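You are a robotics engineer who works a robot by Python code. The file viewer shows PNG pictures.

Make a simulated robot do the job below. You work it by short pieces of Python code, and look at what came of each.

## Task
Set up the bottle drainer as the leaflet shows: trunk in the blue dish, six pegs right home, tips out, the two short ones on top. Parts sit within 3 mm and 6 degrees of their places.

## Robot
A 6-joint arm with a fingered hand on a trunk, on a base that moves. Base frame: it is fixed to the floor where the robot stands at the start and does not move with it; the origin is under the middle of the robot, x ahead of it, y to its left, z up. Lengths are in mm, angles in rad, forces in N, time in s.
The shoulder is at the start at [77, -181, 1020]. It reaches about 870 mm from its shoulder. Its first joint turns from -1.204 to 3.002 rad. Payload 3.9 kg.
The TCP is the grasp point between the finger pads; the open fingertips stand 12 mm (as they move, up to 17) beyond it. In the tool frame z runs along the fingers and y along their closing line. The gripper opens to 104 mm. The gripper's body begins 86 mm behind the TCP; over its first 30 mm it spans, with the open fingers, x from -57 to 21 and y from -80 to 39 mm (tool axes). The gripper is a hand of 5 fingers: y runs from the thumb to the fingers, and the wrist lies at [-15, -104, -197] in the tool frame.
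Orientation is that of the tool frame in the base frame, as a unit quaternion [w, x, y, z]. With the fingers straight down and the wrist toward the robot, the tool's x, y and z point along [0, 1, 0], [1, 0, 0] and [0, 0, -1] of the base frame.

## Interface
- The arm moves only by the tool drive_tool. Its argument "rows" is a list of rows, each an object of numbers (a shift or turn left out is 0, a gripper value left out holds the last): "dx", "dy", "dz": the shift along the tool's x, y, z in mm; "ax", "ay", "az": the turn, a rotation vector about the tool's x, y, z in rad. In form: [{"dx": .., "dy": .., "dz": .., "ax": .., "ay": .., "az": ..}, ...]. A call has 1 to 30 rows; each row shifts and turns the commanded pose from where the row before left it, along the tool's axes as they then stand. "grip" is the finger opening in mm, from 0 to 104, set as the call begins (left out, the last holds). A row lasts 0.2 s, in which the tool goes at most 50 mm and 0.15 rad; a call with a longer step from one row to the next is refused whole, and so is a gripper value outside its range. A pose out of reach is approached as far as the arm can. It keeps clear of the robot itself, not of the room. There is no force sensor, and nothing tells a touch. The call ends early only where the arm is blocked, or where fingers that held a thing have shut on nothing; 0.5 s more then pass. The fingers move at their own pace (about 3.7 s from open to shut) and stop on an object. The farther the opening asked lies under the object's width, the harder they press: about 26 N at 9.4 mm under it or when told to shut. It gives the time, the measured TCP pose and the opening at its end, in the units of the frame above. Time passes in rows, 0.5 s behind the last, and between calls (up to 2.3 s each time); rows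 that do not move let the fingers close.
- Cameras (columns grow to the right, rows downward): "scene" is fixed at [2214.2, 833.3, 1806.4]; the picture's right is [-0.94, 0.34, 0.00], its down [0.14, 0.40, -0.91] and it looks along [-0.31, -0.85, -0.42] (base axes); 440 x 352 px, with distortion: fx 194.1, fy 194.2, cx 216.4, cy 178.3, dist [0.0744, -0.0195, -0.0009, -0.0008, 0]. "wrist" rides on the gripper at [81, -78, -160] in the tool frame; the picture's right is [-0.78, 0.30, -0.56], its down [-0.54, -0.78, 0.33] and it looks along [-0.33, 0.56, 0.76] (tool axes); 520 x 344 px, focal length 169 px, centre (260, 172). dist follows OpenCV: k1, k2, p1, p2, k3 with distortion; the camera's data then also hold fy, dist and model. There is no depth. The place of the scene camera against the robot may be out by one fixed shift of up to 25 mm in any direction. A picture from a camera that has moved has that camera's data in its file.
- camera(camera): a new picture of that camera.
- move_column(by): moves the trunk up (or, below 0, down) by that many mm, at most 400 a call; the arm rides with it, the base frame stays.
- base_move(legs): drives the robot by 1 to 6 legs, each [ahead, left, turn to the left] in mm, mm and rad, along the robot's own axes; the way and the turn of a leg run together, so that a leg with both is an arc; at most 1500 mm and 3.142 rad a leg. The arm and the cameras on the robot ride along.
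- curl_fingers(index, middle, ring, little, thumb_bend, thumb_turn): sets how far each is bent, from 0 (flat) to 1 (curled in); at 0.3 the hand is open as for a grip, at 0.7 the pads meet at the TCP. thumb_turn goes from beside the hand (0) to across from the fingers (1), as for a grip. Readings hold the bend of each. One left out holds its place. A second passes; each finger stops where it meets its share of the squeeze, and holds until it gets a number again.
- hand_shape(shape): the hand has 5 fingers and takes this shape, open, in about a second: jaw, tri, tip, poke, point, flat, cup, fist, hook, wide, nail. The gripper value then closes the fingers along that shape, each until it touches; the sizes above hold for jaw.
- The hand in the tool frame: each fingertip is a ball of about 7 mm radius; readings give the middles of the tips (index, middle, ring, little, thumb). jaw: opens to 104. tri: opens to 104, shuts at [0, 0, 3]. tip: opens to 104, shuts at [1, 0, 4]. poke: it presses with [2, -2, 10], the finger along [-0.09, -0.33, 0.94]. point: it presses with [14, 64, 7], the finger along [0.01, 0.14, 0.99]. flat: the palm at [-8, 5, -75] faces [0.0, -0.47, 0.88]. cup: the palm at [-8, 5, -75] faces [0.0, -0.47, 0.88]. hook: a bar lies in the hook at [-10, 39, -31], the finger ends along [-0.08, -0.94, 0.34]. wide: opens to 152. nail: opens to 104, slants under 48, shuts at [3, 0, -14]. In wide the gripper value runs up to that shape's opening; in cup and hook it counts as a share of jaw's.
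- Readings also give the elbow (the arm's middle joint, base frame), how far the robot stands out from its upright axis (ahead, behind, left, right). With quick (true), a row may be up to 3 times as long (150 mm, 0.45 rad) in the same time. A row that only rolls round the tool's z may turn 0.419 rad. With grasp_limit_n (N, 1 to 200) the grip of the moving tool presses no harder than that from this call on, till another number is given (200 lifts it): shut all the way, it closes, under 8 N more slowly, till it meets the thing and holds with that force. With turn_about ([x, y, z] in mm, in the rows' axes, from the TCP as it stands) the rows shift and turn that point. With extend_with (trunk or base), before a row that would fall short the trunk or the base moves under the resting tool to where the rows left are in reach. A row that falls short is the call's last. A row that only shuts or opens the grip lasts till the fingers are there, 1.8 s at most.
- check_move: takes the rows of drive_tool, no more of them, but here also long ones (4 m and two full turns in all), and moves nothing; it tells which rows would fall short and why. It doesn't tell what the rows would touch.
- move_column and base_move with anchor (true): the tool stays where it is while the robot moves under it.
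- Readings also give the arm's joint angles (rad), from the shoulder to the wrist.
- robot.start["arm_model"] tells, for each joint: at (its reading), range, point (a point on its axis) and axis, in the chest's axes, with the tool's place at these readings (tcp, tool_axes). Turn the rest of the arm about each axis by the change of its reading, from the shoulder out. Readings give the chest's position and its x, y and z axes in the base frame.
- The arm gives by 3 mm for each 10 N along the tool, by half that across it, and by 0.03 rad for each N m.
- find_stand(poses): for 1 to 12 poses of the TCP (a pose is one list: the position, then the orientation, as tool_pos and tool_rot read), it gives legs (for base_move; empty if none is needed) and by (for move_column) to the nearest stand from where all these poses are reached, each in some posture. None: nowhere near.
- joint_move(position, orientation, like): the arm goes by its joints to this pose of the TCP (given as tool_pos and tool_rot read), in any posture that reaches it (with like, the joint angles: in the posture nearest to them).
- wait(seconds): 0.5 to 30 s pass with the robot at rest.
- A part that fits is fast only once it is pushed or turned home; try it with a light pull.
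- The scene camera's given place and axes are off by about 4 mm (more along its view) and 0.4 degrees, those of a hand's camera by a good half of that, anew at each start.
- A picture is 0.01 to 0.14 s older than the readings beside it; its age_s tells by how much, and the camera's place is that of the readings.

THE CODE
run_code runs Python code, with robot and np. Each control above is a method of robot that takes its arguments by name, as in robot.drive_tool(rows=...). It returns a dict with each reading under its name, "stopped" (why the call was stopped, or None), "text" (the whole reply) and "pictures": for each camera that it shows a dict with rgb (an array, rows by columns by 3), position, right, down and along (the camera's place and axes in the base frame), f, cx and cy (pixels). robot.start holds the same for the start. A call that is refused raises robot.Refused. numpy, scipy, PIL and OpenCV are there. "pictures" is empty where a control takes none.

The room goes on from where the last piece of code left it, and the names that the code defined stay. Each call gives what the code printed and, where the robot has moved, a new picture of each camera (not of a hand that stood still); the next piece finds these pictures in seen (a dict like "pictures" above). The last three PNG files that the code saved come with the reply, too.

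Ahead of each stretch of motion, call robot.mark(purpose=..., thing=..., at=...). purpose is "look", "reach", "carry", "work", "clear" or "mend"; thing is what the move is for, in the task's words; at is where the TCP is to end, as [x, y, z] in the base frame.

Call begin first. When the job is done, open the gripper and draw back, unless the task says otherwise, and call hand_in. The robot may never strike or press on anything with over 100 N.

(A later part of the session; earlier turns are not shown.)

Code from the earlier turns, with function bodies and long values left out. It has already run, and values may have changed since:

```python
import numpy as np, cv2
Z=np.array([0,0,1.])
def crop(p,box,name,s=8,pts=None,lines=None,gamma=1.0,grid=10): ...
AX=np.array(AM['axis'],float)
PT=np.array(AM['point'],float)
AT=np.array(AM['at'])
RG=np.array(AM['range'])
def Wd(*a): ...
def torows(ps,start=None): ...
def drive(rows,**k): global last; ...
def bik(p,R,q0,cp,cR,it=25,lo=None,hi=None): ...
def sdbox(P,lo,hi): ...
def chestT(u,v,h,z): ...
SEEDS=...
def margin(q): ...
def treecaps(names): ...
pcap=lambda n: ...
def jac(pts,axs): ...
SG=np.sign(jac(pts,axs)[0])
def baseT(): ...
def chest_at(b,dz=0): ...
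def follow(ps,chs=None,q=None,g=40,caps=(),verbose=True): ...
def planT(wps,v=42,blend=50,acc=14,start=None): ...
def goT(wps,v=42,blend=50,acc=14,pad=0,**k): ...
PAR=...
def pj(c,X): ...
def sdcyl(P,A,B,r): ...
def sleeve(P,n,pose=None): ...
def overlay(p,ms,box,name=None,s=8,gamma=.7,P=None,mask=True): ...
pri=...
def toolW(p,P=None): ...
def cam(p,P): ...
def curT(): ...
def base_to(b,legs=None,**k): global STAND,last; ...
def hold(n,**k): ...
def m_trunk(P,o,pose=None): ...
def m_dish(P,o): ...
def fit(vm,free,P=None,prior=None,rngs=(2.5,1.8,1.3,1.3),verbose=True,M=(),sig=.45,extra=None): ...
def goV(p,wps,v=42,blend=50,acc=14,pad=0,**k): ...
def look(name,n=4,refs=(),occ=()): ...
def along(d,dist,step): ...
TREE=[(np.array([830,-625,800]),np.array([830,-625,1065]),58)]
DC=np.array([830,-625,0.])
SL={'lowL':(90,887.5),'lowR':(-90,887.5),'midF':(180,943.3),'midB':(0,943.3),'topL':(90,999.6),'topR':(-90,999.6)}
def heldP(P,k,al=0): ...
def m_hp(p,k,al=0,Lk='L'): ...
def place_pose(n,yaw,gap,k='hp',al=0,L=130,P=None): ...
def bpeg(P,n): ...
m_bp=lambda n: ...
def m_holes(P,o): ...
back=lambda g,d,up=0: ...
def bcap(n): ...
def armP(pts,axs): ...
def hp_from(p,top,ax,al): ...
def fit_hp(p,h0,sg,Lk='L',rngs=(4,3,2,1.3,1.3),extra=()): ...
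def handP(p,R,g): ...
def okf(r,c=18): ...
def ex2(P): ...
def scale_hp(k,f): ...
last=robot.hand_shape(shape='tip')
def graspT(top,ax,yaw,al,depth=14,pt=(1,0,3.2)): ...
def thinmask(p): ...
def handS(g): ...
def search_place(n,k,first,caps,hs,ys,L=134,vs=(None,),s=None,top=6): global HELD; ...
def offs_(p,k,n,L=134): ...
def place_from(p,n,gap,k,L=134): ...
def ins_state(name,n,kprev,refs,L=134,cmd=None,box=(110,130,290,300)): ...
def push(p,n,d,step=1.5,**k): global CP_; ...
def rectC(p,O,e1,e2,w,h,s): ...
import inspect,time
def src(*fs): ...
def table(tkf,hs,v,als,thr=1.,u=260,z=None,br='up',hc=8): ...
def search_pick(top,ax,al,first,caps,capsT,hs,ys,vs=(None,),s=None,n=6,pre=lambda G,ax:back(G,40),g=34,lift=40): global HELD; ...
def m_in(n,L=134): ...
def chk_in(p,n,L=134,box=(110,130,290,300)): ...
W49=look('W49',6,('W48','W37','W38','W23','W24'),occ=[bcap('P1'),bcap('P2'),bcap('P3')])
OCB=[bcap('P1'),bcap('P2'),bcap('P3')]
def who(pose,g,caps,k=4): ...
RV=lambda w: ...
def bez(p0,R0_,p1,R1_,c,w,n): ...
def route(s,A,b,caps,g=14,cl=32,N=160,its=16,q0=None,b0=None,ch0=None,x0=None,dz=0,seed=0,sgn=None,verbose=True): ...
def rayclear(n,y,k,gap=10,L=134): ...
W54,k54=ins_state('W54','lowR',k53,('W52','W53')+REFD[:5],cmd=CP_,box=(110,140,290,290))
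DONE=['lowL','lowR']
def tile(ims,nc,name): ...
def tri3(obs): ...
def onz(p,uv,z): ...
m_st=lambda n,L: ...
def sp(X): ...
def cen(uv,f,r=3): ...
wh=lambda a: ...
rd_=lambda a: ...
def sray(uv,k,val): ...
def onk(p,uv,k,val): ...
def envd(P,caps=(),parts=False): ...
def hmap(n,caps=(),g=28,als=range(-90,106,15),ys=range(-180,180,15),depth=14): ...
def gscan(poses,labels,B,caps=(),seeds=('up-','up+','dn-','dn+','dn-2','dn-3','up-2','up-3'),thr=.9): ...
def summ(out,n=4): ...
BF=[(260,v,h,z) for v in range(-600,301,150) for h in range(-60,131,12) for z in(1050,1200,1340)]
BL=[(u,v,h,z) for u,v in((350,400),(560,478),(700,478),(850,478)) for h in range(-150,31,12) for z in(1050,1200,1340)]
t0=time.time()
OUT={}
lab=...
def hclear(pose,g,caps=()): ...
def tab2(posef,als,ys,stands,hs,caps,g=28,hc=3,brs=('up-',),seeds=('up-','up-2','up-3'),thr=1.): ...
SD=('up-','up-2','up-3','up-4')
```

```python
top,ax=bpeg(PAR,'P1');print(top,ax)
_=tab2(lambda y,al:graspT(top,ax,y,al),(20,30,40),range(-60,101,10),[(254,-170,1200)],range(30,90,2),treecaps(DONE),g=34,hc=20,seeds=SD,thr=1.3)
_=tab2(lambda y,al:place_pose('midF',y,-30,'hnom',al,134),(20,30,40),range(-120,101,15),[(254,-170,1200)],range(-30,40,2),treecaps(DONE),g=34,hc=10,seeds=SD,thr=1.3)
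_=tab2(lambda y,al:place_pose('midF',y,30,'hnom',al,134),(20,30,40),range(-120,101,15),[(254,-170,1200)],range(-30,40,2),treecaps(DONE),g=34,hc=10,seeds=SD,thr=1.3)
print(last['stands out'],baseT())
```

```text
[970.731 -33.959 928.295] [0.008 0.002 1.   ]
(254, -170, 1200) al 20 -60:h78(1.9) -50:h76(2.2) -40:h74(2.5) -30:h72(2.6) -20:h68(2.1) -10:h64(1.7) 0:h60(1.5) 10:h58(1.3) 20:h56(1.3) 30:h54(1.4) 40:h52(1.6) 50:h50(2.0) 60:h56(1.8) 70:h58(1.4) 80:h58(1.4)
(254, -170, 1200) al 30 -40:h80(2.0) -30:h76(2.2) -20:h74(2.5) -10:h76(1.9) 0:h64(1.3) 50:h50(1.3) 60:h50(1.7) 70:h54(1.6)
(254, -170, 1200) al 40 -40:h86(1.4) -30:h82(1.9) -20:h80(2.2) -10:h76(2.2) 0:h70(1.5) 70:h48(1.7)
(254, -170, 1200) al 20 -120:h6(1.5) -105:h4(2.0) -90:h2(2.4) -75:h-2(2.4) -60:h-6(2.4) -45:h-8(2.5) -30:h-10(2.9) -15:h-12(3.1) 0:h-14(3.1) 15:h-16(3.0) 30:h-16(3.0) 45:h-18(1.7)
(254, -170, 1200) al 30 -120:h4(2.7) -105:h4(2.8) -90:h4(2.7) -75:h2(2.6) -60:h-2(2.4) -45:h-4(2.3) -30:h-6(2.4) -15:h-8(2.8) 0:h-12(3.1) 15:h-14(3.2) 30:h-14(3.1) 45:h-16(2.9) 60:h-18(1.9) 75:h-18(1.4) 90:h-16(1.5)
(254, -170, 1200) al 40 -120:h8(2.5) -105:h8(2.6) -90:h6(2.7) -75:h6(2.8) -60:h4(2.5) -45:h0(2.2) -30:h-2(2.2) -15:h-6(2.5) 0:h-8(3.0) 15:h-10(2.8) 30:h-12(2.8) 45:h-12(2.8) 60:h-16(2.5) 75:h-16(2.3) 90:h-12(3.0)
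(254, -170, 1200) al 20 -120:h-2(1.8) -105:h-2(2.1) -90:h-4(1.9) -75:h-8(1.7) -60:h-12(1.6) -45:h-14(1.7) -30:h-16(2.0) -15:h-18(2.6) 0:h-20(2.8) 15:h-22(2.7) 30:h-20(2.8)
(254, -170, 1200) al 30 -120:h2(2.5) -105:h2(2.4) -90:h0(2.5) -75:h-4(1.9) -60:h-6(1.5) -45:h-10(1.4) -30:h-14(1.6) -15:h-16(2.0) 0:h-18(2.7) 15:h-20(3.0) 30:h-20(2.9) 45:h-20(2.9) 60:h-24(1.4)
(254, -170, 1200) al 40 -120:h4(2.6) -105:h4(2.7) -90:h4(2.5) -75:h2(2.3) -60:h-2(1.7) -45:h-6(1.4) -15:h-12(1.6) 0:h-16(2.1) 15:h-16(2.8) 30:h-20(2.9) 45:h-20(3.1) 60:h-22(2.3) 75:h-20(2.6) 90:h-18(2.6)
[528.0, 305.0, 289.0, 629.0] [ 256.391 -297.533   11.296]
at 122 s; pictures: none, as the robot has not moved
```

```python
p0=toolW(W54);axR=sleeve(PAR,'lowR')[1];HELD=None
out1=(p0[0]+axR*32-p0[1][:,2]*10,p0[1]);caps=[bcap('P1')]+treecaps(DONE);who(out1,34,caps)
q1=follow(planT([out1],start=p0),g=34,caps=treecaps([]))['q'];RT={}
for al,y,h in((20,45,52),(20,10,59),(20,-20,68)):
    G=graspT(top,ax,y,al);A=back(G,40);print(al,y,h);who(A,34,caps);who(G,34,[])
    RT[y]=route(out1,A,(254,-170,h),caps,g=34,q0=q1,x0=[0,0,170])
    follow(planT([G,(G[0]+Z*48,G[1])],start=A,v=15,blend=1),chest_at(RT[y]['b']),RT[y]['q'],g=34)
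```

```text
[(22, 'c3', [-0.0, -24.0, 3.0]), (54, 'c7', [-0.0, -24.0, 3.0]), (86, 'c1', [-0.0, -24.0, 3.0]), (113, 'c4', [-0.0, -24.0, 3.0])]
{'err': 0.0, 'marg': 0.289, 'sig': 0.175, 'arm': 93.127, 'hand': 39.05, 'dq': 0.063} q [-0.67  2.27  0.    1.24  2.47 -0.85  0.74]
20 45 52
[(25, 'c0', [0.0, -24.0, 3.0]), (60, 'wall1', [-45.0, 14.0, -36.0]), (61, 'leaf', [83.0, -81.0, -164.0]), (86, 'wall2', [-45.0, 14.0, -36.0])]
[(48, 'wall1', [-45.0, 26.0, -70.0]), (60, 'leaf', [83.0, -81.0, -164.0]), (73, 'wall2', [-45.0, 14.0, -36.0]), (89, 'hold', [1.0, 24.0, 3.0])]
cost 546 pen 0.0 ride at [ 836. -704. 1118.]
{'err': 0.0, 'marg': 0.232, 'sig': 0.182, 'arm': 105.273, 'hand': 27.217, 'dq': 0.136} q [-0.26  2.33  0.    1.66  1.93 -0.88  0.87]
7 rows
{'err': 0.0, 'marg': 0.237, 'sig': 0.254, 'arm': 58.523, 'hand': 25.333, 'dq': 0.223} q [-0.71  2.32  0.    1.79  0.79 -0.51  1.43]
8 rows
{'err': 0.0, 'marg': 0.255, 'sig': 0.281, 'arm': 53.162, 'hand': 48.325, 'dq': 0.063} q [-0.67  2.29  0.    1.78  0.84 -0.51  1.34]
20 10 59
[(25, 'c0', [-0.0, -24.0, 3.0]), (55, 'wall1', [5.0, 31.0, -32.0]), (82, 'wall2', [-45.0, 20.0, -53.0]), (117, 'leaf', [-15.0, -104.0, -197.0])]
[(51, 'wall1', [-45.0, 26.0, -70.0]), (72, 'wall2', [-45.0, 26.0, -70.0]), (89, 'hold', [1.0, 24.0, 3.0]), (97, 'leaf', [-15.0, -104.0, -197.0])]
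cost 415 pen 0.0 ride at [ 820. -730. 1111.]
{'err': 0.0, 'marg': 0.246, 'sig': 0.183, 'arm': 105.268, 'hand': 28.974, 'dq': 0.186} q [-0.28  2.32  0.    1.63  1.87 -1.03  1.15]
6 rows
{'err': 0.0, 'marg': 0.178, 'sig': 0.283, 'arm': 57.646, 'hand': 25.333, 'dq': 0.148} q [-0.74  2.39  0.    1.73  1.24 -0.88  1.68]
7 rows
{'err': 0.0, 'marg': 0.19, 'sig': 0.365, 'arm': 40.941, 'hand': 51.189, 'dq': 0.039} q [-0.68  2.33  0.    1.76  1.21 -0.92  1.64]
20 -20 68
[(25, 'c0', [-0.0, -24.0, 3.0]), (39, 'wall1', [7.0, 29.0, -50.0]), (76, 'wall2', [-45.0, 26.0, -70.0]), (126, 'hold', [1.0, 24.0, 3.0])]
[(41, 'wall1', [9.0, 28.0, -68.0]), (73, 'wall2', [-45.0, 26.0, -70.0]), (89, 'hold', [1.0, 24.0, 3.0]), (112, 'board', [1.0, 24.0, 3.0])]
cost 440 pen 0.0 ride at [ 796. -748. 1113.]
{'err': 0.0, 'marg': 0.208, 'sig': 0.186, 'arm': 104.869, 'hand': 29.644, 'dq': 0.164} q [-0.34  2.36  0.    1.53  1.98 -1.22  1.32]
6 rows
{'err': 0.0, 'marg': 0.216, 'sig': 0.301, 'arm': 89.774, 'hand': 25.333, 'dq': 0.11} q [-0.76  2.29  0.    1.55  1.58 -1.18  1.82]
7 rows
{'err': 0.0, 'marg': 0.285, 'sig': 0.306, 'arm': 66.106, 'hand': 38.665, 'dq': 0.042} q [-0.67  2.22  0.    1.61  1.51 -1.25  1.83]
at 122 s; pictures: none, as the robot has not moved
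```

```python
envd1=envd
def envd(P,caps=(),parts=False):
    d=envd1(P,caps,True);d['glove']=sdbox(P,(1050,-110,950),(1300,150,1040))
    return d if parts else np.min(list(d.values()),0)
robot.mark(purpose='clear',thing='long peg',at=Wd(*out1[0]).tolist())
drive(along(p0[1].T@axR,3,3)+[{'dx':0.}]*2,grip=34,grasp_limit_n=8)
W55=look('W55',6,('W52','W53','W42','W43','W9'),occ=TREE);chk_in(W55,'lowR')
```

```text
t 123.2 stop None uvz [ 830.2 -732.2  954.7] gap 33.2 q [-0.691, 2.271, 0.0, 1.361, 2.407, -0.749, 0.841] cz 1198.4
e_W55 [-0.0695, 1.6426, 0.3462, 0.0015, -0.0005, -0.0007] +- [0.288 0.311 0.323 0.001 0.001 0.001]
edges 0 med px 0 patches 29 0.5359067672855415
inlowR [29.315, -0.0153, -0.0356] +- [2.061 0.008 0.02 ]
tp [830.9044, -623.858, 1058.3314] +- [0.089 0.162 0.197]
tr [-0.0034, 0.0021, -0.0063] +- [0.001 0.001 0.002]
edges 411 med px 0.174999999997172 patches 0 0
at 123 s; pictures: scene, wrist, a.png
```

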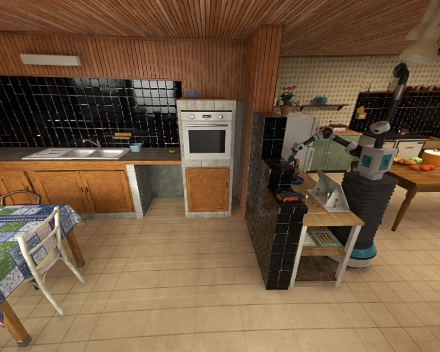

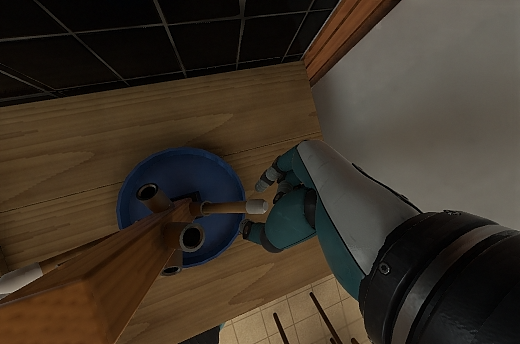

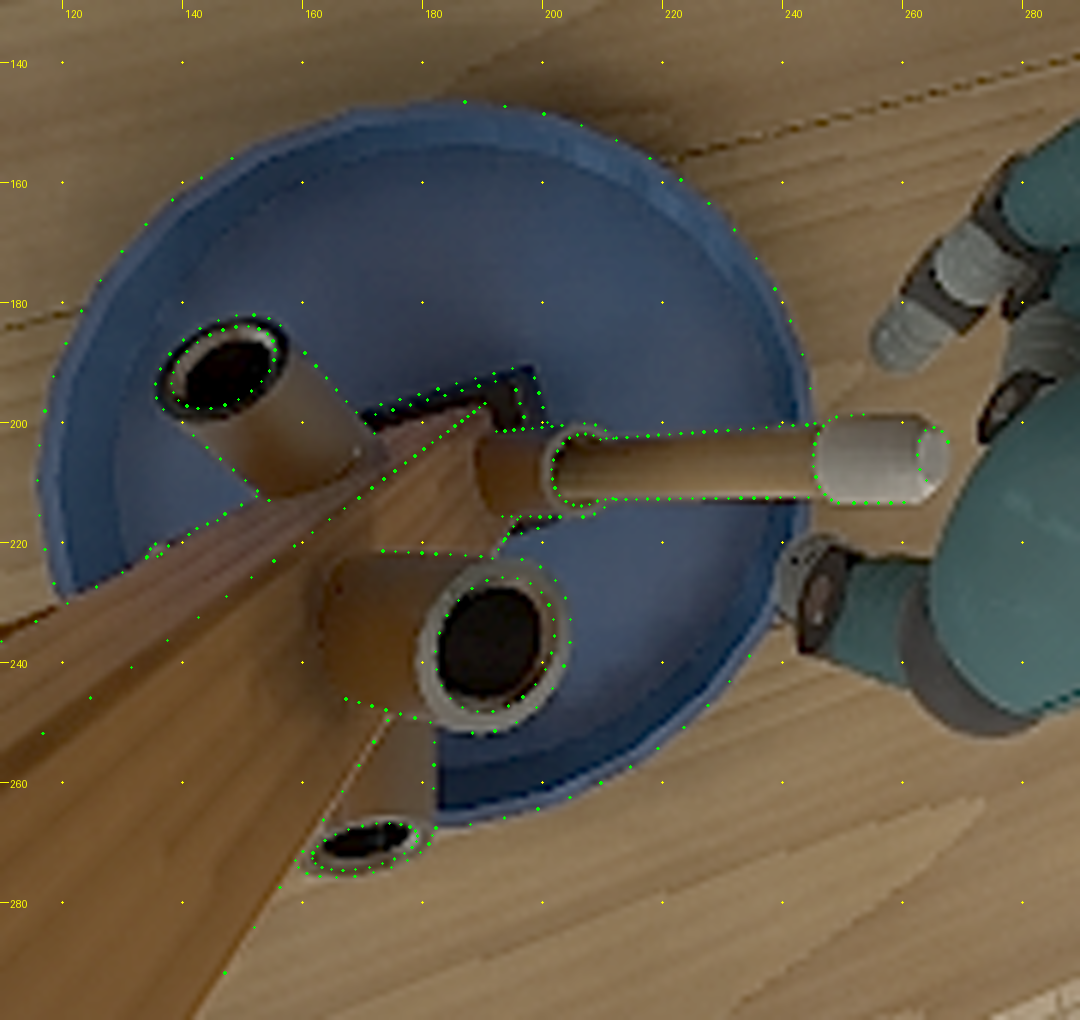

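```python
AL=20;yaw=10;top,ax=bpeg(PAR,'P1');G=graspT(top,ax,yaw,AL);A=back(G,40);caps=[bcap('P1')]+treecaps(DONE)
R_=route(out1,A,(252,-170,60),caps,g=34,q0=q1,x0=RT[10]['x'],cl=38);assert R_['pen']<3
goV(W55,[out1]+R_['w1'][1:],blend=10,v=40,acc=12)
robot.mark(purpose='reach',thing='long peg',at=Wd(*G[0]).tolist())
base_to(R_['b'])
W56=look('W56',6,('W20','W48','W37','W38','W51'),occ=OCB)
r=follow(planT(R_['w2'][1:],blend=8),g=34,caps=caps);assert okf(r,15)
goT(R_['w2'][1:],blend=8,v=38,acc=10)
W57=look('W57',6,('W20','W48','W37','W38','W51','W56'),occ=OCB);thinmask(W57)
PM1=[m_holes,m_bp('P1')]
fit([(W57,PM1),(W49,PM1)],['bm','lP1','e_W57'],M=W57['M'],rngs=(3,2,1.3,1.3))
overlay(W57,PM1,(120,120,330,300),'a.png',5,.6);print(bpeg(PAR,'P1'));crop(W56,(0,0,520,344),'w.png',2,gamma=.7,grid=50)
```

```text
cost 428 pen 0.0 ride at [ 816. -728. 1119.]
{'err': 0.0, 'marg': 0.264, 'sig': 0.182, 'arm': 105.217, 'hand': 28.924, 'dq': 0.192} q [-0.24  2.3   0.    1.66  1.84 -1.06  1.17]
6 rows
{'err': 0.0, 'marg': 0.226, 'sig': 0.284, 'arm': 57.286, 'hand': 25.333, 'dq': 0.145} q [-0.72  2.34  0.    1.74  1.21 -0.9   1.67]
7 rows
t 125.3 stop None uvz [ 814.9 -729.3 1118.3] gap 34.5 q [-0.225, 2.297, 0.0, 1.672, 1.826, -1.066, 1.187] cz 1198.4
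t 128.1 stop None uvz [ 943.4  -32.6 1117.3] gap 34.5 q [-0.222, 2.293, 0.0, 1.674, 1.822, -1.068, 1.187] cz 1199.5
base [ 247.3 -166.5   60.1]
e_W56 [0.1638, -0.9884, 0.7367, -0.0011, 0.0011, -0.0022] +- [0.551 0.55  0.344 0.002 0.001 0.001]
edges 0 med px 0 patches 19 0.3085625999464025
{'err': 0.0, 'marg': 0.23, 'sig': 0.283, 'arm': 57.131, 'hand': 25.333, 'dq': 0.143} q [-0.72  2.34  0.    1.73  1.22 -0.9   1.66]
t 130.1 stop None uvz [969.4 -20.8 955.7] gap 34.5 q [-0.705, 2.33, 0.0, 1.747, 1.21, -0.918, 1.667] cz 1200.1
e_W57 [-0.993, -0.6482, 0.1022, -0.0004, 0.0005, -0.0004] +- [0.412 0.36  0.593 0.002 0.002 0.002]
edges 0 med px 0 patches 16 0.5155621120018701
bm [-1.3641, -6.6063, -0.0152] +- [0.079 0.09  0.001]
lP1 [-0.0002, -0.0016] +- [0.002 0.002]
e_W57 [-0.5543, 0.1345, -0.3807, -0.0027, 0.0014, -0.0007] +- [0.255 0.24  0.213 0.001 0.002 0.001]
edges 259 med px 0.1953029747549495 patches 16 0.5290329589443751
(array([969.85 , -34.523, 928.3  ]), array([-0.   , -0.002,  1.   ]))
at 130 s; pictures: scene, wrist, a.png, w.png
```

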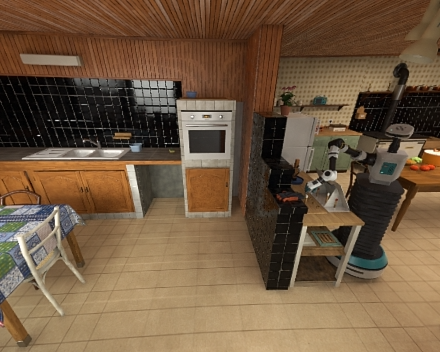

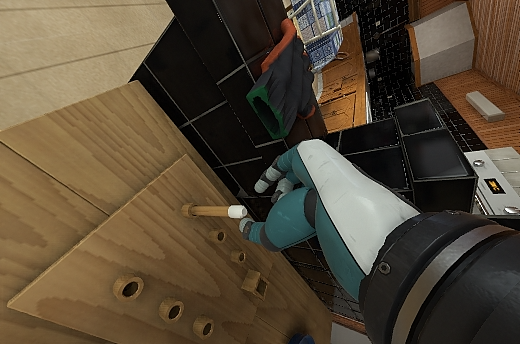

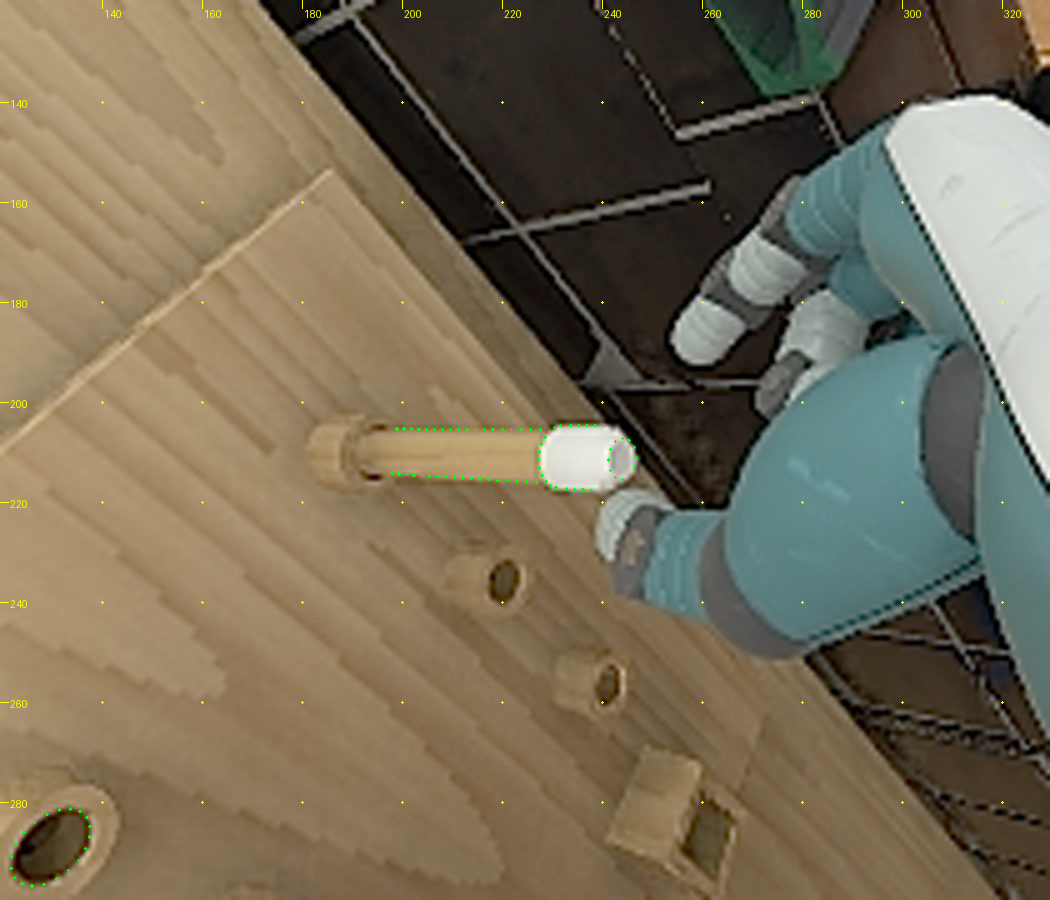

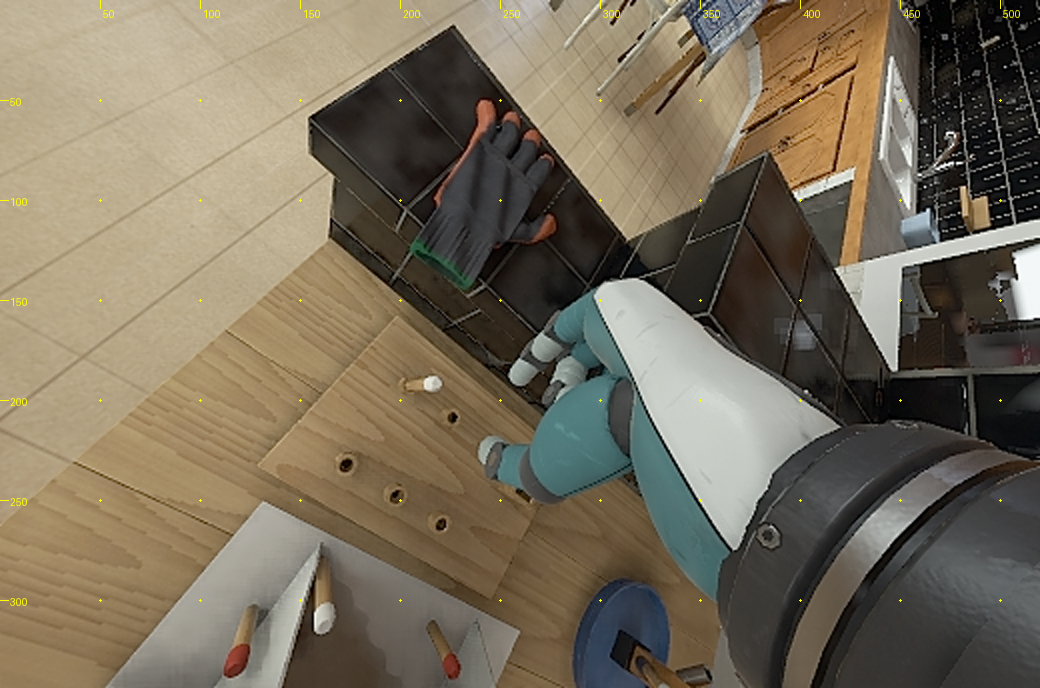

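```python
top,ax=bpeg(PAR,'P1');G=graspT(top,ax,yaw,AL)
goV(W57,[G],v=16,acc=6)
W58=look('W58',6,('W57','W56','W48','W37','W38'),occ=OCB);thinmask(W58)
fit([(W57,PM1),(W58,PM1),(W49,PM1)],['bm','lP1','e_W58'],M=W58['M'],rngs=(3,2,1.3,1.3))
top,ax=bpeg(PAR,'P1');h_=hp_from(W58,top,ax,AL);print(top,h_)
if abs(h_[0]-1)<1.3 and abs(h_[1])<2.5 and abs(h_[2]-14)<2.5:
    hold(1,grip=0,grasp_limit_n=8)
    W59=look('W59',6,('W58','W57','W56','W48'),occ=OCB);k59=fit_hp(W59,hp_from(W59,top,ax,AL),[2,3,.3,.03,.03],Lk=105)
    overlay(W59,[m_hp(W59,k59,AL,105)],(150,120,330,260),'a.png',6,.6);print(last['fingertips'])
else: overlay(W58,PM1,(150,120,330,260),'a.png',6,.6)
```

```text
t 132.1 stop None uvz [971.7 -33.8 918.6] gap 34.5 q [-0.78, 2.283, 0.0, 1.74, 1.098, -0.897, 1.749] cz 1200.1
e_W58 [-1.1079, -1.3687, -0.7141, 0.003, -0.0007, -0.0019] +- [0.318 0.3   0.393 0.001 0.002 0.001]
edges 0 med px 0 patches 11 0.7677222241961628
bm [-1.3783, -6.6392, -0.0162] +- [0.063 0.079 0.001]
lP1 [-0.0015, -0.0015] +- [0.001 0.001]
e_W58 [-0.8851, -0.5333, 0.8249, -0.0023, 0.0025, -0.0012] +- [0.172 0.186 0.198 0.001 0.001 0.001]
edges 374 med px 0.19708905112362773 patches 11 0.6839708377903151
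[969.741 -34.606 928.3  ] [ 1.11  -1.06  12.169  0.005  0.003]
t 133.8 stop None uvz [971.6 -33.9 918.4] gap 13.8 q [-0.78, 2.283, 0.0, 1.742, 1.098, -0.897, 1.749] cz 1200.1
e_W59 [-1.1657, -0.7751, 0.7951, -0.0017, 0.0008, -0.0013] +- [0.28  0.27  0.344 0.001 0.002 0.001]
edges 0 med px 0 patches 10 0.37187205769073983
hpW59 [1.2398, 1.8886, 12.3948, -0.0084, -0.0208] +- [0.356 0.274 0.292 0.017 0.01 ]
edges 52 med px 0.17076920680871815 patches 0 0
[[0.9, 14.0, 3.7], [-7.6, -2.8, -52.6], [-24.6, -7.2, -60.2], [-36.3, -8.7, -66.7], [-0.9, -13.4, 3.7]]
at 134 s; pictures: scene, wrist, a.png
```

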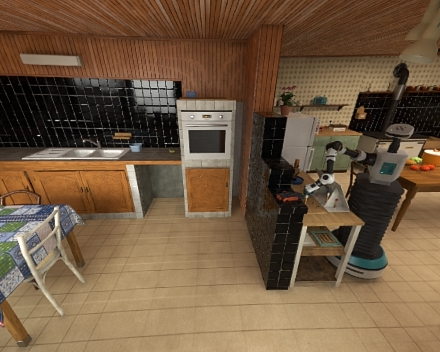

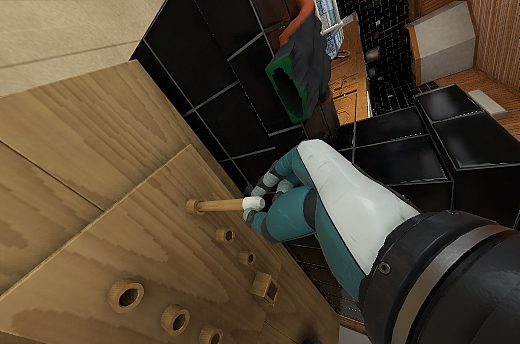

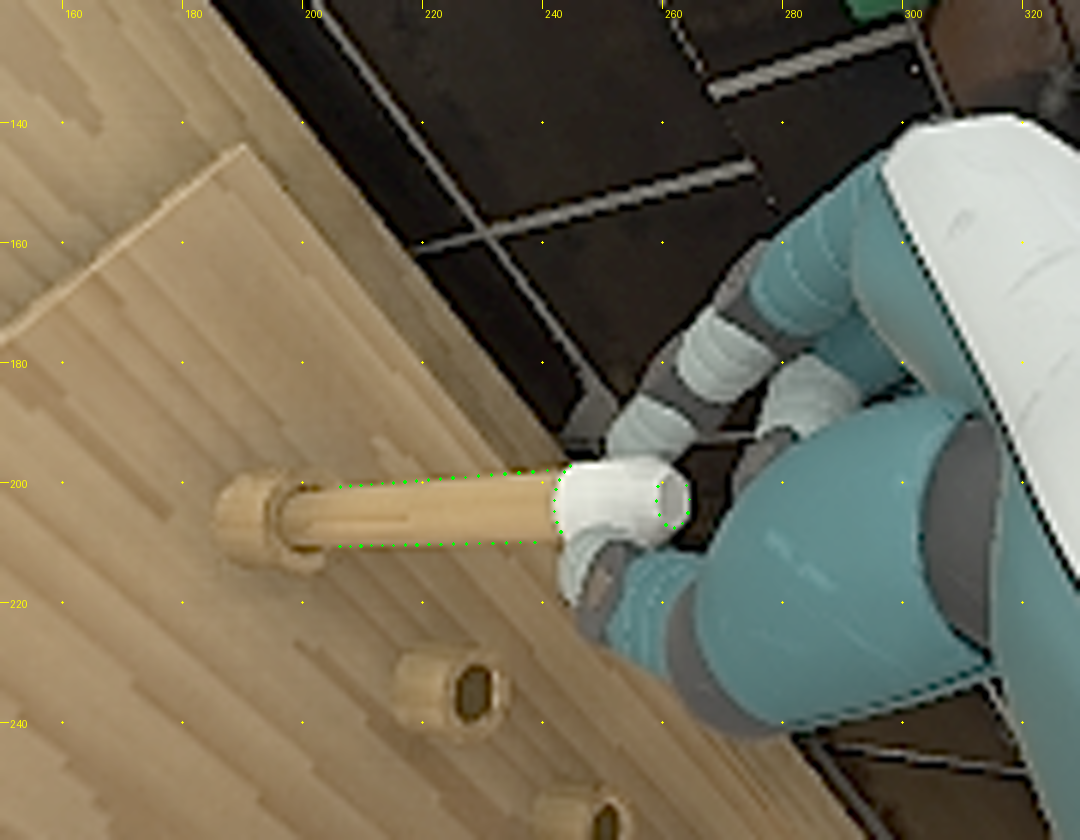

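```python
p0=toolW(W59)
robot.mark(purpose='carry',thing='long peg',at=Wd(*place_pose('midF',-60,-29,k59,AL,134)[0]).tolist())
goV(W59,[(p0[0]+Z*48,p0[1])],v=12,acc=4,grip=0)
W60=look('W60',6,('W58','W57','W56','W48'),occ=OCB)
k60=fit_hp(W60,PAR[k59],[.5,.5,.5,.05,.05])
overlay(W60,[m_hp(W60,k60,AL)],(150,120,330,260),'a.png',6,.6);print(last['fingertips'])
s=curT();HELD=heldP(PAR,k60,AL)+(134,);capsP=treecaps(DONE)+[pcap(n) for n in('W4','R2','R1')];RT={}
print([(y,rayclear('midF',y,k60)) for y in range(-105,46,15)])
for y,h in((-85,-2),(-40,-12),(15,-19)):
    A=place_pose('midF',y,30,k60,AL,134);who(A,14,capsP)
    RT[y]=route(s,A,np.r_[baseT()[:2],h],capsP,x0=[0,0,230],cl=36)
    H_=HELD;HELD=None;follow(planT([place_pose('midF',y,-42,k60,AL,134)],start=A,v=15),chest_at(RT[y]['b']),RT[y]['q'],g=34,caps=capsP);HELD=H_
```

```text
t 135.7 stop None uvz [970.4 -33.7 966.2] gap 13.6 q [-0.641, 2.264, 0.0, 1.78, 1.168, -0.974, 1.634] cz 1200.1
e_W60 [-0.4717, -1.2566, 0.0776, -0.0009, 0.0001, 0.0002] +- [0.443 0.374 0.673 0.002 0.002 0.002]
edges 0 med px 0 patches 8 0.30808170939652846
hpW60 [1.3137, 1.9609, 12.3174, 0.0092, -0.0289] +- [0.337 0.254 0.337 0.003 0.003]
edges 66 med px 0.17120455530994905 patches 0 0
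[[0.9, 14.0, 3.7], [-8.3, -1.5, -58.9], [-25.1, -4.8, -65.0], [-36.7, -5.6, -70.7], [-0.9, -13.4, 3.7]]
[(-105, 23), (-90, 23), (-75, 23), (-60, 23), (-45, 23), (-30, 23), (-15, 23), (0, 23), (15, 23), (30, 23), (45, 23)]
[(19, 'c3', [41.0, -1.0, 110.0]), (40, 'c0', [41.0, -1.0, 110.0]), (69, 'c5', [41.0, -1.0, 110.0]), (70, 'c6', [41.0, -1.0, 110.0])]
cost 416 pen 0.0 ride at [ 834.  -24. 1095.]
{'err': 0.0, 'marg': 0.241, 'sig': 0.248, 'arm': 58.866, 'hand': 28.35, 'dq': 0.111} q [-0.08  2.24  0.    2.27  1.36 -1.33  2.17]
8 rows
{'err': 0.0, 'marg': 0.215, 'sig': 0.248, 'arm': 204.51, 'hand': 18.579, 'dq': 0.139} q [-0.24  2.17  0.    2.3   1.04 -1.32  2.69]
6 rows
{'err': 0.0, 'marg': 0.124, 'sig': 0.272, 'arm': 145.948, 'hand': 64.216, 'dq': 0.056} q [-0.53  2.39  0.    2.13  1.01 -1.08  2.88]
[(19, 'c3', [41.0, -1.0, 110.0]), (40, 'c0', [41.0, -1.0, 110.0]), (69, 'c5', [41.0, -1.0, 110.0]), (70, 'c6', [41.0, -1.0, 110.0])]
cost 461 pen 0.0 ride at [ 837.   32. 1127.]
{'err': 0.0, 'marg': 0.191, 'sig': 0.259, 'arm': 54.215, 'hand': 30.217, 'dq': 0.116} q [-0.05  2.14  0.    2.32  0.94 -1.19  1.83]
8 rows
{'err': 0.0, 'marg': 0.19, 'sig': 0.263, 'arm': 211.539, 'hand': 18.579, 'dq': 0.205} q [-0.5   2.23  0.    2.31  0.21 -1.2   2.48]
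6 rows
{'err': 0.0, 'marg': 0.08, 'sig': 0.321, 'arm': 140.113, 'hand': 55.184, 'dq': 0.064} q [-0.74  2.49  0.    2.11  0.19 -1.13  2.78]
[(19, 'c3', [41.0, -1.0, 110.0]), (40, 'c0', [41.0, -1.0, 110.0]), (69, 'c5', [41.0, -1.0, 110.0]), (70, 'c6', [41.0, -1.0, 110.0])]
cost 724 pen 0.0 ride at [ 818.   84. 1158.]
{'err': 0.0, 'marg': 0.165, 'sig': 0.216, 'arm': 47.431, 'hand': 30.03, 'dq': 0.088} q [-0.02  1.96  0.    2.35  0.53 -0.99  1.37]
11 rows
{'err': 0.0, 'marg': 0.17, 'sig': 0.175, 'arm': 261.154, 'hand': 18.579, 'dq': 0.307} q [-0.58  2.13  0.    1.96 -0.92 -0.71  2.42]
8 rows
{'err': 0.0, 'marg': 0.131, 'sig': 0.301, 'arm': 209.892, 'hand': 50.929, 'dq': 0.065} q [-0.87  2.44  0.    1.77 -0.86 -0.94  2.66]
at 136 s; pictures: scene, wrist, a.png
```

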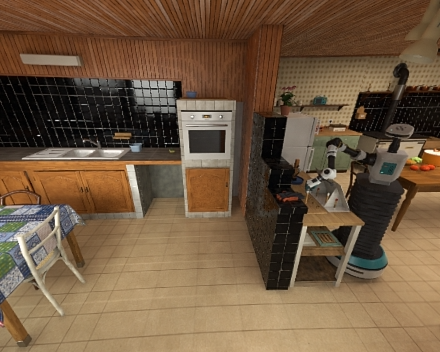

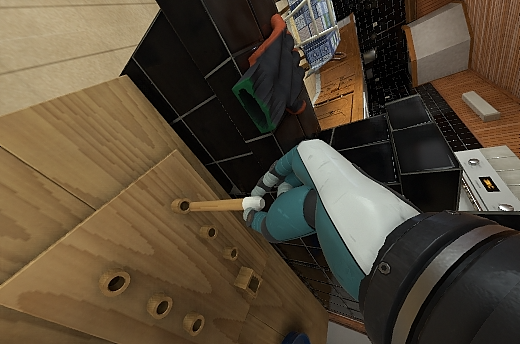

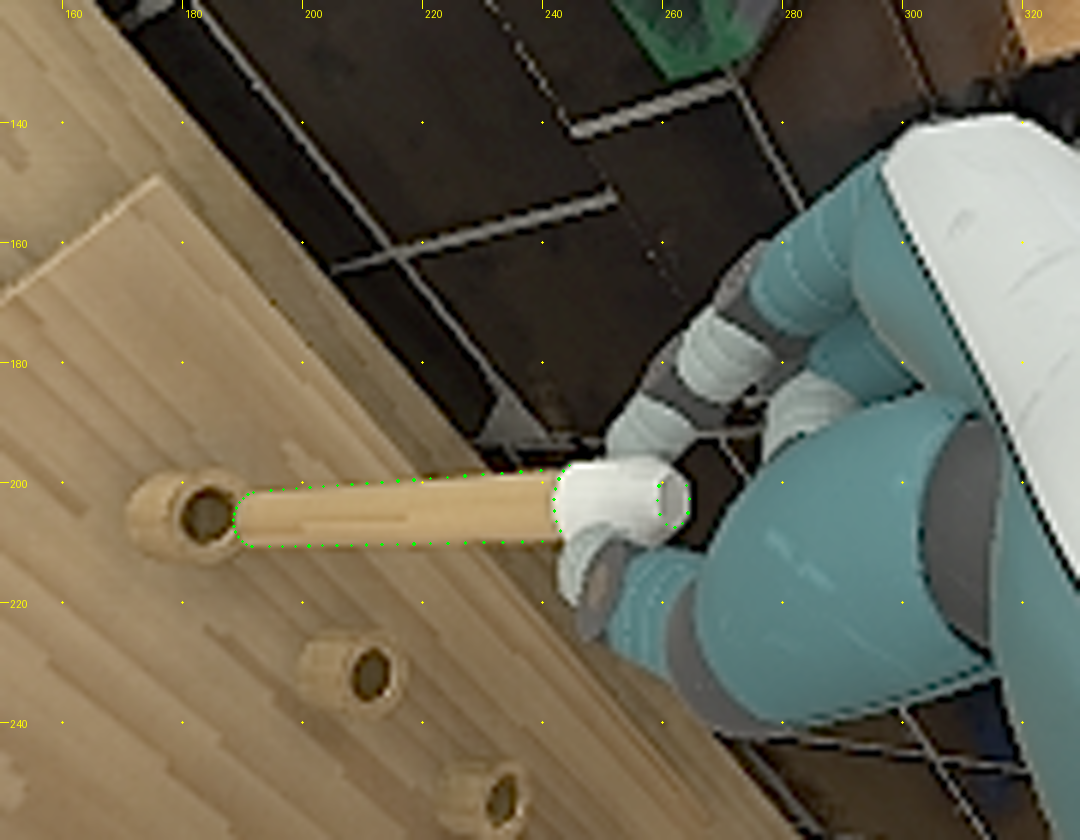

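```python
yaw=-80;A=place_pose('midF',yaw,30,k60,AL,134)
R_=route(s,A,np.r_[baseT()[:2],-1.5],capsP,x0=RT[-85]['x'],cl=40);assert R_['pen']<3
H_=HELD;HELD=None;r=follow(planT([place_pose('midF',yaw,-38,k60,AL,134)],start=A,v=15),chest_at(R_['b']),R_['q'],g=34,caps=capsP);HELD=H_;assert r['marg']>.12
goT(R_['w1'],blend=0,v=38,acc=10)
W61=look('W61',6,('W56','W20','W57'),occ=OCB)
base_to(R_['b'])
r=follow(planT(R_['w2'][1:],blend=8),g=14,caps=capsP);assert okf(r,15)
goT(R_['w2'][1:]+[place_pose('midF',yaw,14,k60,AL,134)],blend=8,v=34,acc=8)
REFD=('W42','W47','W52','W55','W9','W10','W19','W8')
TREE=[(DC+[0,0,800],DC+[0,0,1065],58)]+[(c[0],c[1],16) for c in treecaps(list(SL))[1:]]
def pre_ins(name,n,kprev,Lk='L',L=134,box=(90,110,290,300),refs=None):
    p=look(name,6,refs or REFD,occ=TREE);k=fit_hp(p,PAR[kprev],[.5,.5,.5,.06,.06],Lk,rngs=(6,4,3,2,1.3,1.3));offs_(p,k,n,L)
    ms=[m_hp(p,k,AL,Lk),m_trunk,m_dish]+[m_occ(d) for d in DONE];pri['tp']=[2,2,.3];pri['tr']=.007
    fit([(p,ms)],['tp','tr','e_'+name,k],M=p['M'],rngs=(4,3,2,1.3,1.3));overlay(p,ms,box,'a.png',6,.6);offs_(p,k,n,L);return p,k
def m_occ(n):
    def f(P,o):
        m,a=sleeve(P,n);L=134 if n[0]!='t' else 97;return [],[lambda X:sdcyl(X,m+a*2,m+a*(L-28)-Z*2,10)]
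    return f
W62,k62=pre_ins('W62','midF',k60)
```

```text
cost 413 pen 0.0 ride at [ 835.  -27. 1098.]
{'err': 0.0, 'marg': 0.237, 'sig': 0.242, 'arm': 59.129, 'hand': 28.861, 'dq': 0.114} q [-0.06  2.21  0.    2.28  1.33 -1.35  2.09]
8 rows
{'err': 0.0, 'marg': 0.187, 'sig': 0.234, 'arm': 203.54, 'hand': 18.579, 'dq': 0.141} q [-0.23  2.08  0.    2.33  0.92 -1.4   2.62]
6 rows
{'err': 0.0, 'marg': 0.169, 'sig': 0.248, 'arm': 145.118, 'hand': 68.065, 'dq': 0.056} q [-0.51  2.31  0.    2.17  0.9  -1.15  2.83]
t 138.7 stop None uvz [ 835.8  -26.6 1098.1] gap 13.7 q [-0.047, 2.217, 0.0, 2.286, 1.34, -1.349, 2.096] cz 1199.4
e_W61 [-0.9573, -0.5531, -0.1212, -0.0009, 0.0011, -0.0022] +- [0.462 0.527 0.334 0.002 0.001 0.001]
edges 0 med px 0 patches 20 0.45187662565729736
t 141.7 stop None uvz [ 653.3 -614.1 1097.2] gap 13.7 q [-0.045, 2.215, 0.0, 2.286, 1.34, -1.349, 2.096] cz 1198.3
base [ 253.5 -165.5   -1.5]
{'err': 0.0, 'marg': 0.181, 'sig': 0.224, 'arm': 202.167, 'hand': 18.579, 'dq': 0.137} q [-0.21  2.04  0.    2.33  0.92 -1.43  2.59]
t 143.9 stop None uvz [ 695.7 -619.1 1048.5] gap 13.7 q [-0.276, 2.122, 0.0, 2.307, 0.927, -1.358, 2.658] cz 1199.0
e_W62 [0.5968, 0.1835, -0.445, -0.001, -0.0023, -0.0004] +- [0.268 0.216 0.298 0.001 0.001 0.   ]
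edges 0 med px 0 patches 37 0.8037883630494
hpW62 [1.4992, 1.7643, 12.0288, -0.0206, -0.0143] +- [0.341 0.304 0.365 0.004 0.003]
edges 63 med px 0.16080188918858715 patches 0 0
midF gap 13.61 lateral [-2.177 -0.076 -1.815] angle deg [-0.856  1.657 -0.728]
tp [830.4258, -624.7686, 1058.1015] +- [0.358 0.246 0.239]
tr [0.0005, -0.0009, -0.0045] +- [0.001 0.002 0.002]
e_W62 [0.8633, 0.1814, -0.1029, -0.0005, -0.0014, -0.0007] +- [0.241 0.211 0.262 0.001 0.001 0.   ]
hpW62 [1.4864, 1.7564, 12.0412, -0.0198, -0.0146] +- [0.341 0.303 0.365 0.004 0.003]
edges 425 med px 0.17527254461413835 patches 37 0.7777054481412996
midF gap 13.92 lateral [-1.592  0.593 -1.337] angle deg [-1.014  1.839 -0.857]
at 144 s; pictures: scene, wrist, a.png
```

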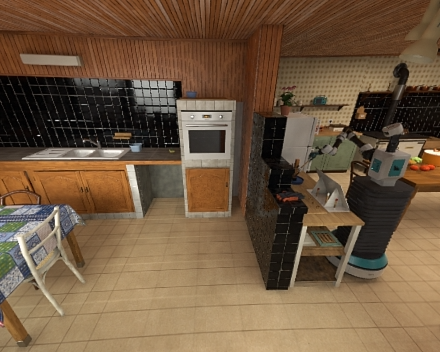

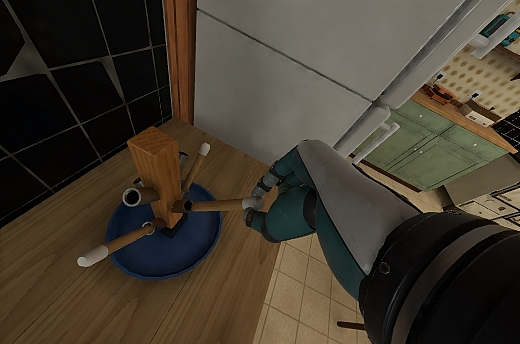

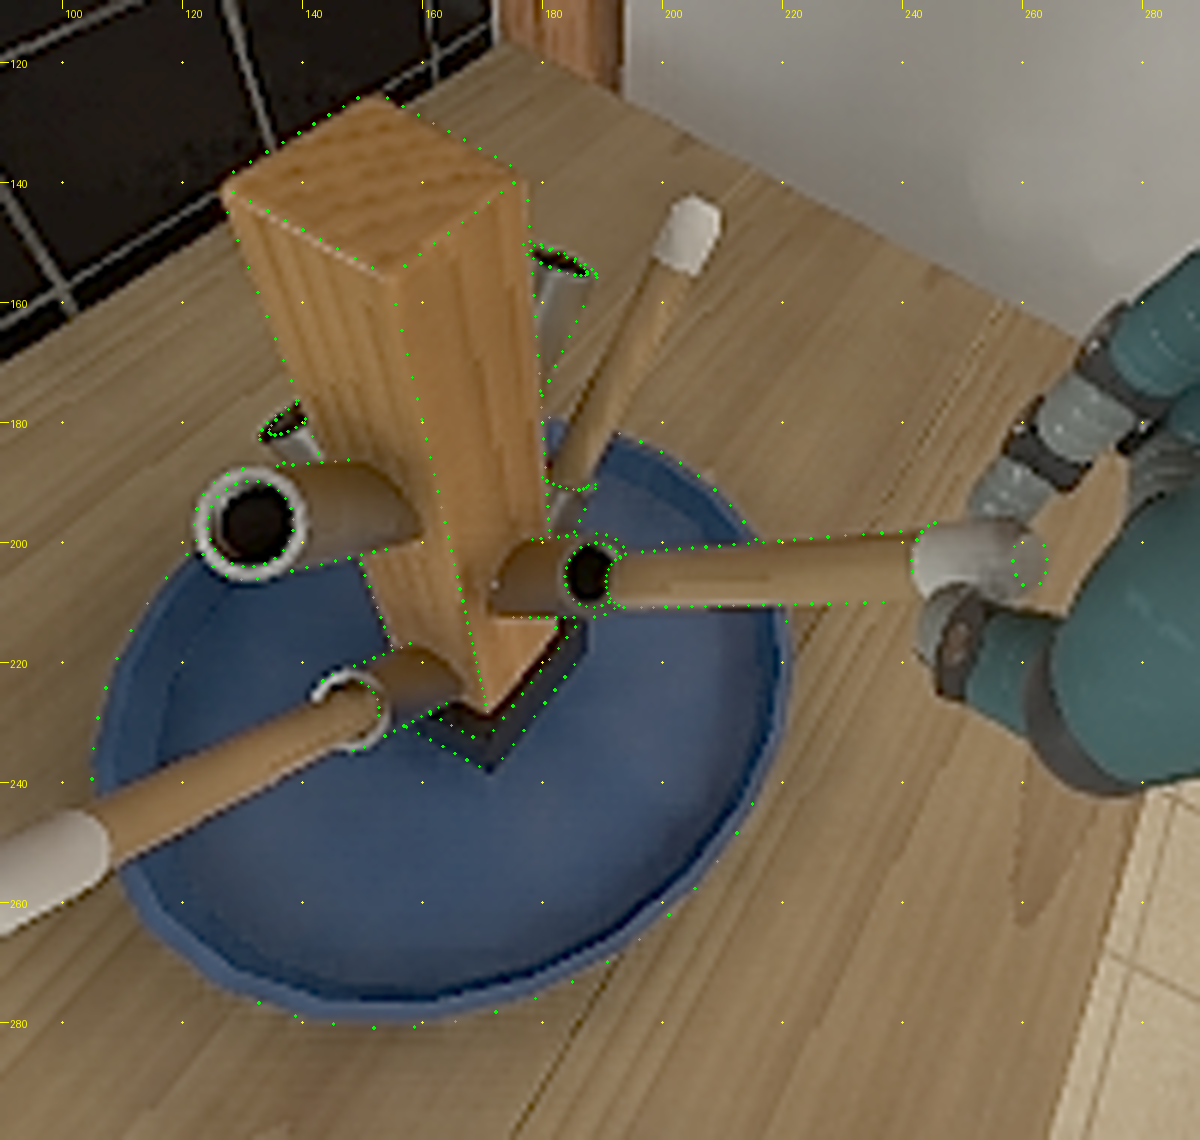

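```python
def ins_state(name,n,kprev,refs,L=134,cmd=None,box=(110,130,290,300)):
    p=look(name,n=6,refs=refs,occ=TREE);thinmask(p);tp,tR=toolW(p);m,ax=sleeve(PAR,n);t,a=heldP(PAR,kprev,AL);vis=min(L-2,(tp+tR@t-m)@ax-3)
    k='hp'+name;PAR[k]=PAR[kprev].copy();pri[k]=(PAR[k].copy(),[1,1,6,.05,.05]);pri['tp']=[3,3,.3];pri['tr']=.01
    def ex(P):
        t,a=heldP(P,k,AL);m,ax=sleeve(P,n);tw=tp+tR@t;aw=tR@a;return (tw+aw*((m-tw)@ax/(aw@ax))-m)/.4
    ms=[m_hp(p,k,AL,vis),m_trunk,m_dish]+[m_occ(d) for d in DONE]
    fit([(p,ms)],[k,'tp','tr'],extra=ex,rngs=(4,3,2,1.3,1.3));Q={kk:v.copy() for kk,v in PAR.items()};fit([(p,ms)],['dp'],P=Q,prior={'dp':[5,5,.01,.03]},verbose=False);PAR['dp']=Q['dp']
    t,a=heldP(PAR,k,AL);m,ax=sleeve(PAR,n);dep=L-(tp+tR@t-m)@ax;print('depth',round(dep,2),'dish',PAR['dp'],'' if cmd is None else 'arm gives %.2f'%((tp-cmd)@ax), '' if cmd is None else tp-cmd);p['depth']=dep
    overlay(p,ms,box,'a.png',6,.6);return p,k
ps=[place_from(W62,'midF',g,k62) for g in (11,5.5,2,-1.5,-5,-10,-15)]
drive(torows(ps,toolW(W62)));CP_=ps[-1][0]
W63,k63=ins_state('W63','midF',k62,('W62',)+REFD[:5],cmd=CP_);offs_(W63,k63,'midF')
```

```text
t 146.3 stop None uvz [ 712.4 -624.8 1024.5] gap 13.7 q [-0.372, 2.119, 0.0, 2.258, 0.834, -1.286, 2.723] cz 1199.0
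e_W63 [0.1414, 2.014, -0.094, -0.0009, 0.0014, -0.0006] +- [0.34  0.255 0.311 0.001 0.001 0.001]
edges 0 med px 0 patches 14 0.2865213058477182
hpW63 [1.4781, 1.6808, 11.8862, -0.0137, -0.0161] +- [0.781 0.529 0.837 0.008 0.006]
tp [830.4115, -624.7883, 1057.9025] +- [0.214 0.153 0.215]
tr [-0.002, -0.0018, -0.0045] +- [0.001 0.002 0.002]
edges 408 med px 0.19057391294972895 patches 0 0
depth 14.78 dish [ 830.297 -625.48   834.232   -0.004] arm gives 0.12 [-0.952 -0.299 -0.642]
midF gap -14.77 lateral [0.097 0.015 0.082] angle deg [ 0.05  -0.51   0.045]
at 146 s; pictures: scene, wrist, a.png
```

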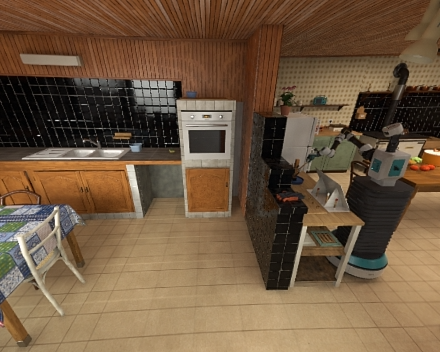

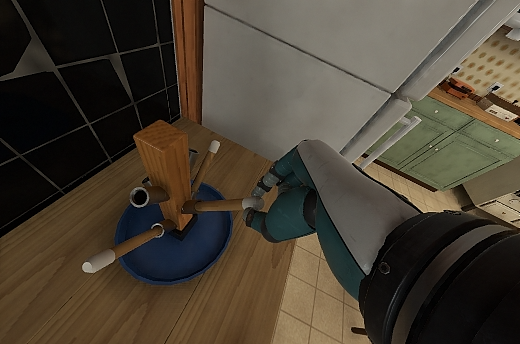

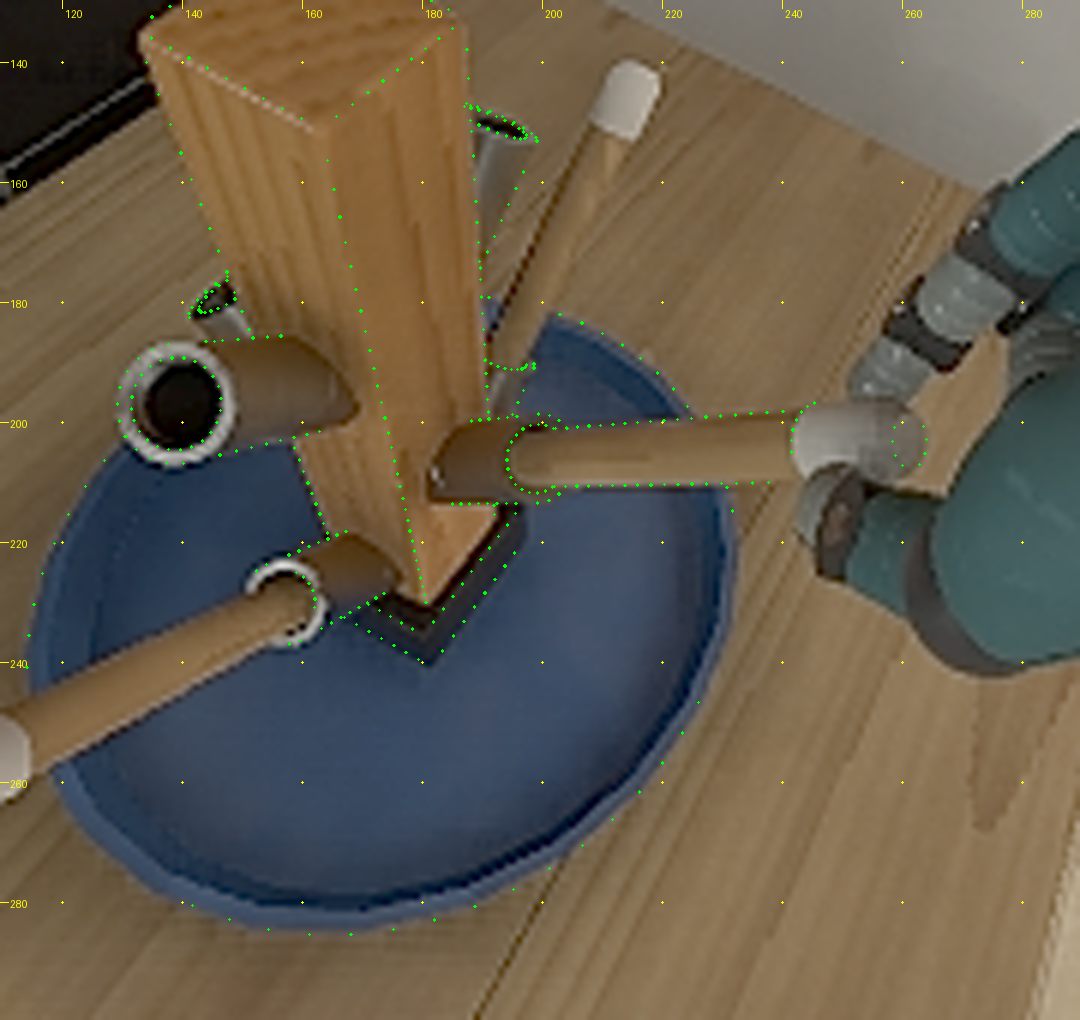

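```python
axS=sleeve(PAR,'midF')[1]
robot.mark(purpose='work',thing='long peg',at=Wd(*(CP_-axS*15)).tolist())
push(W63,'midF',20,step=3,grip=0,grasp_limit_n=15)
W64,k64=ins_state('W64','midF',k63,('W62','W63')+REFD[:5],cmd=CP_)
ms=[m_st(n,0) for n in('W4','R2','R1')]
print({n:pj(cam(W56,PAR),PAR['s'+n]).round(1) for n in('W4','R2','R1')},{n:pj(cam(W61,PAR),PAR['s'+n]).round(1) for n in('W4','R2','R1')})
overlay(W56,ms,(90,245,270,344),'b.png',8,.7);crop(W61,(0,0,520,344),'w.png',2,gamma=.7,grid=50)
```

```text
t 147.9 stop None uvz [ 724.  -625.4 1013.2] gap 13.5 q [-0.447, 2.192, 0.0, 2.208, 0.833, -1.213, 2.784] cz 1200.0
e_W64 [-0.2235, 1.4704, 0.2555, -0.001, 0.0007, -0.0015] +- [0.332 0.201 0.285 0.001 0.001 0.001]
edges 0 med px 0 patches 21 0.3759913175598109
hpW64 [1.5868, 2.0592, 13.0152, -0.0181, -0.0359] +- [0.767 0.525 0.829 0.009 0.007]
tp [832.6573, -624.8985, 1057.6846] +- [0.201 0.15  0.198]
tr [-0.0003, 0.0064, -0.005] +- [0.001 0.001 0.002]
edges 403 med px 0.1999999999955845 patches 0 0
depth 28.54 dish [ 829.917 -624.655  834.232   -0.006] arm gives 4.52 [-2.625 -1.283  3.7  ]
{'W4': array([162., 312.]), 'R2': array([227.8, 336.4]), 'R1': array([115.8, 334.1])} {'W4': array([219.6, 283.8]), 'R2': array([280.8, 296.8]), 'R1': array([181.8, 324.5])}
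at 148 s; pictures: scene, wrist, a.png, b.png, w.png
```

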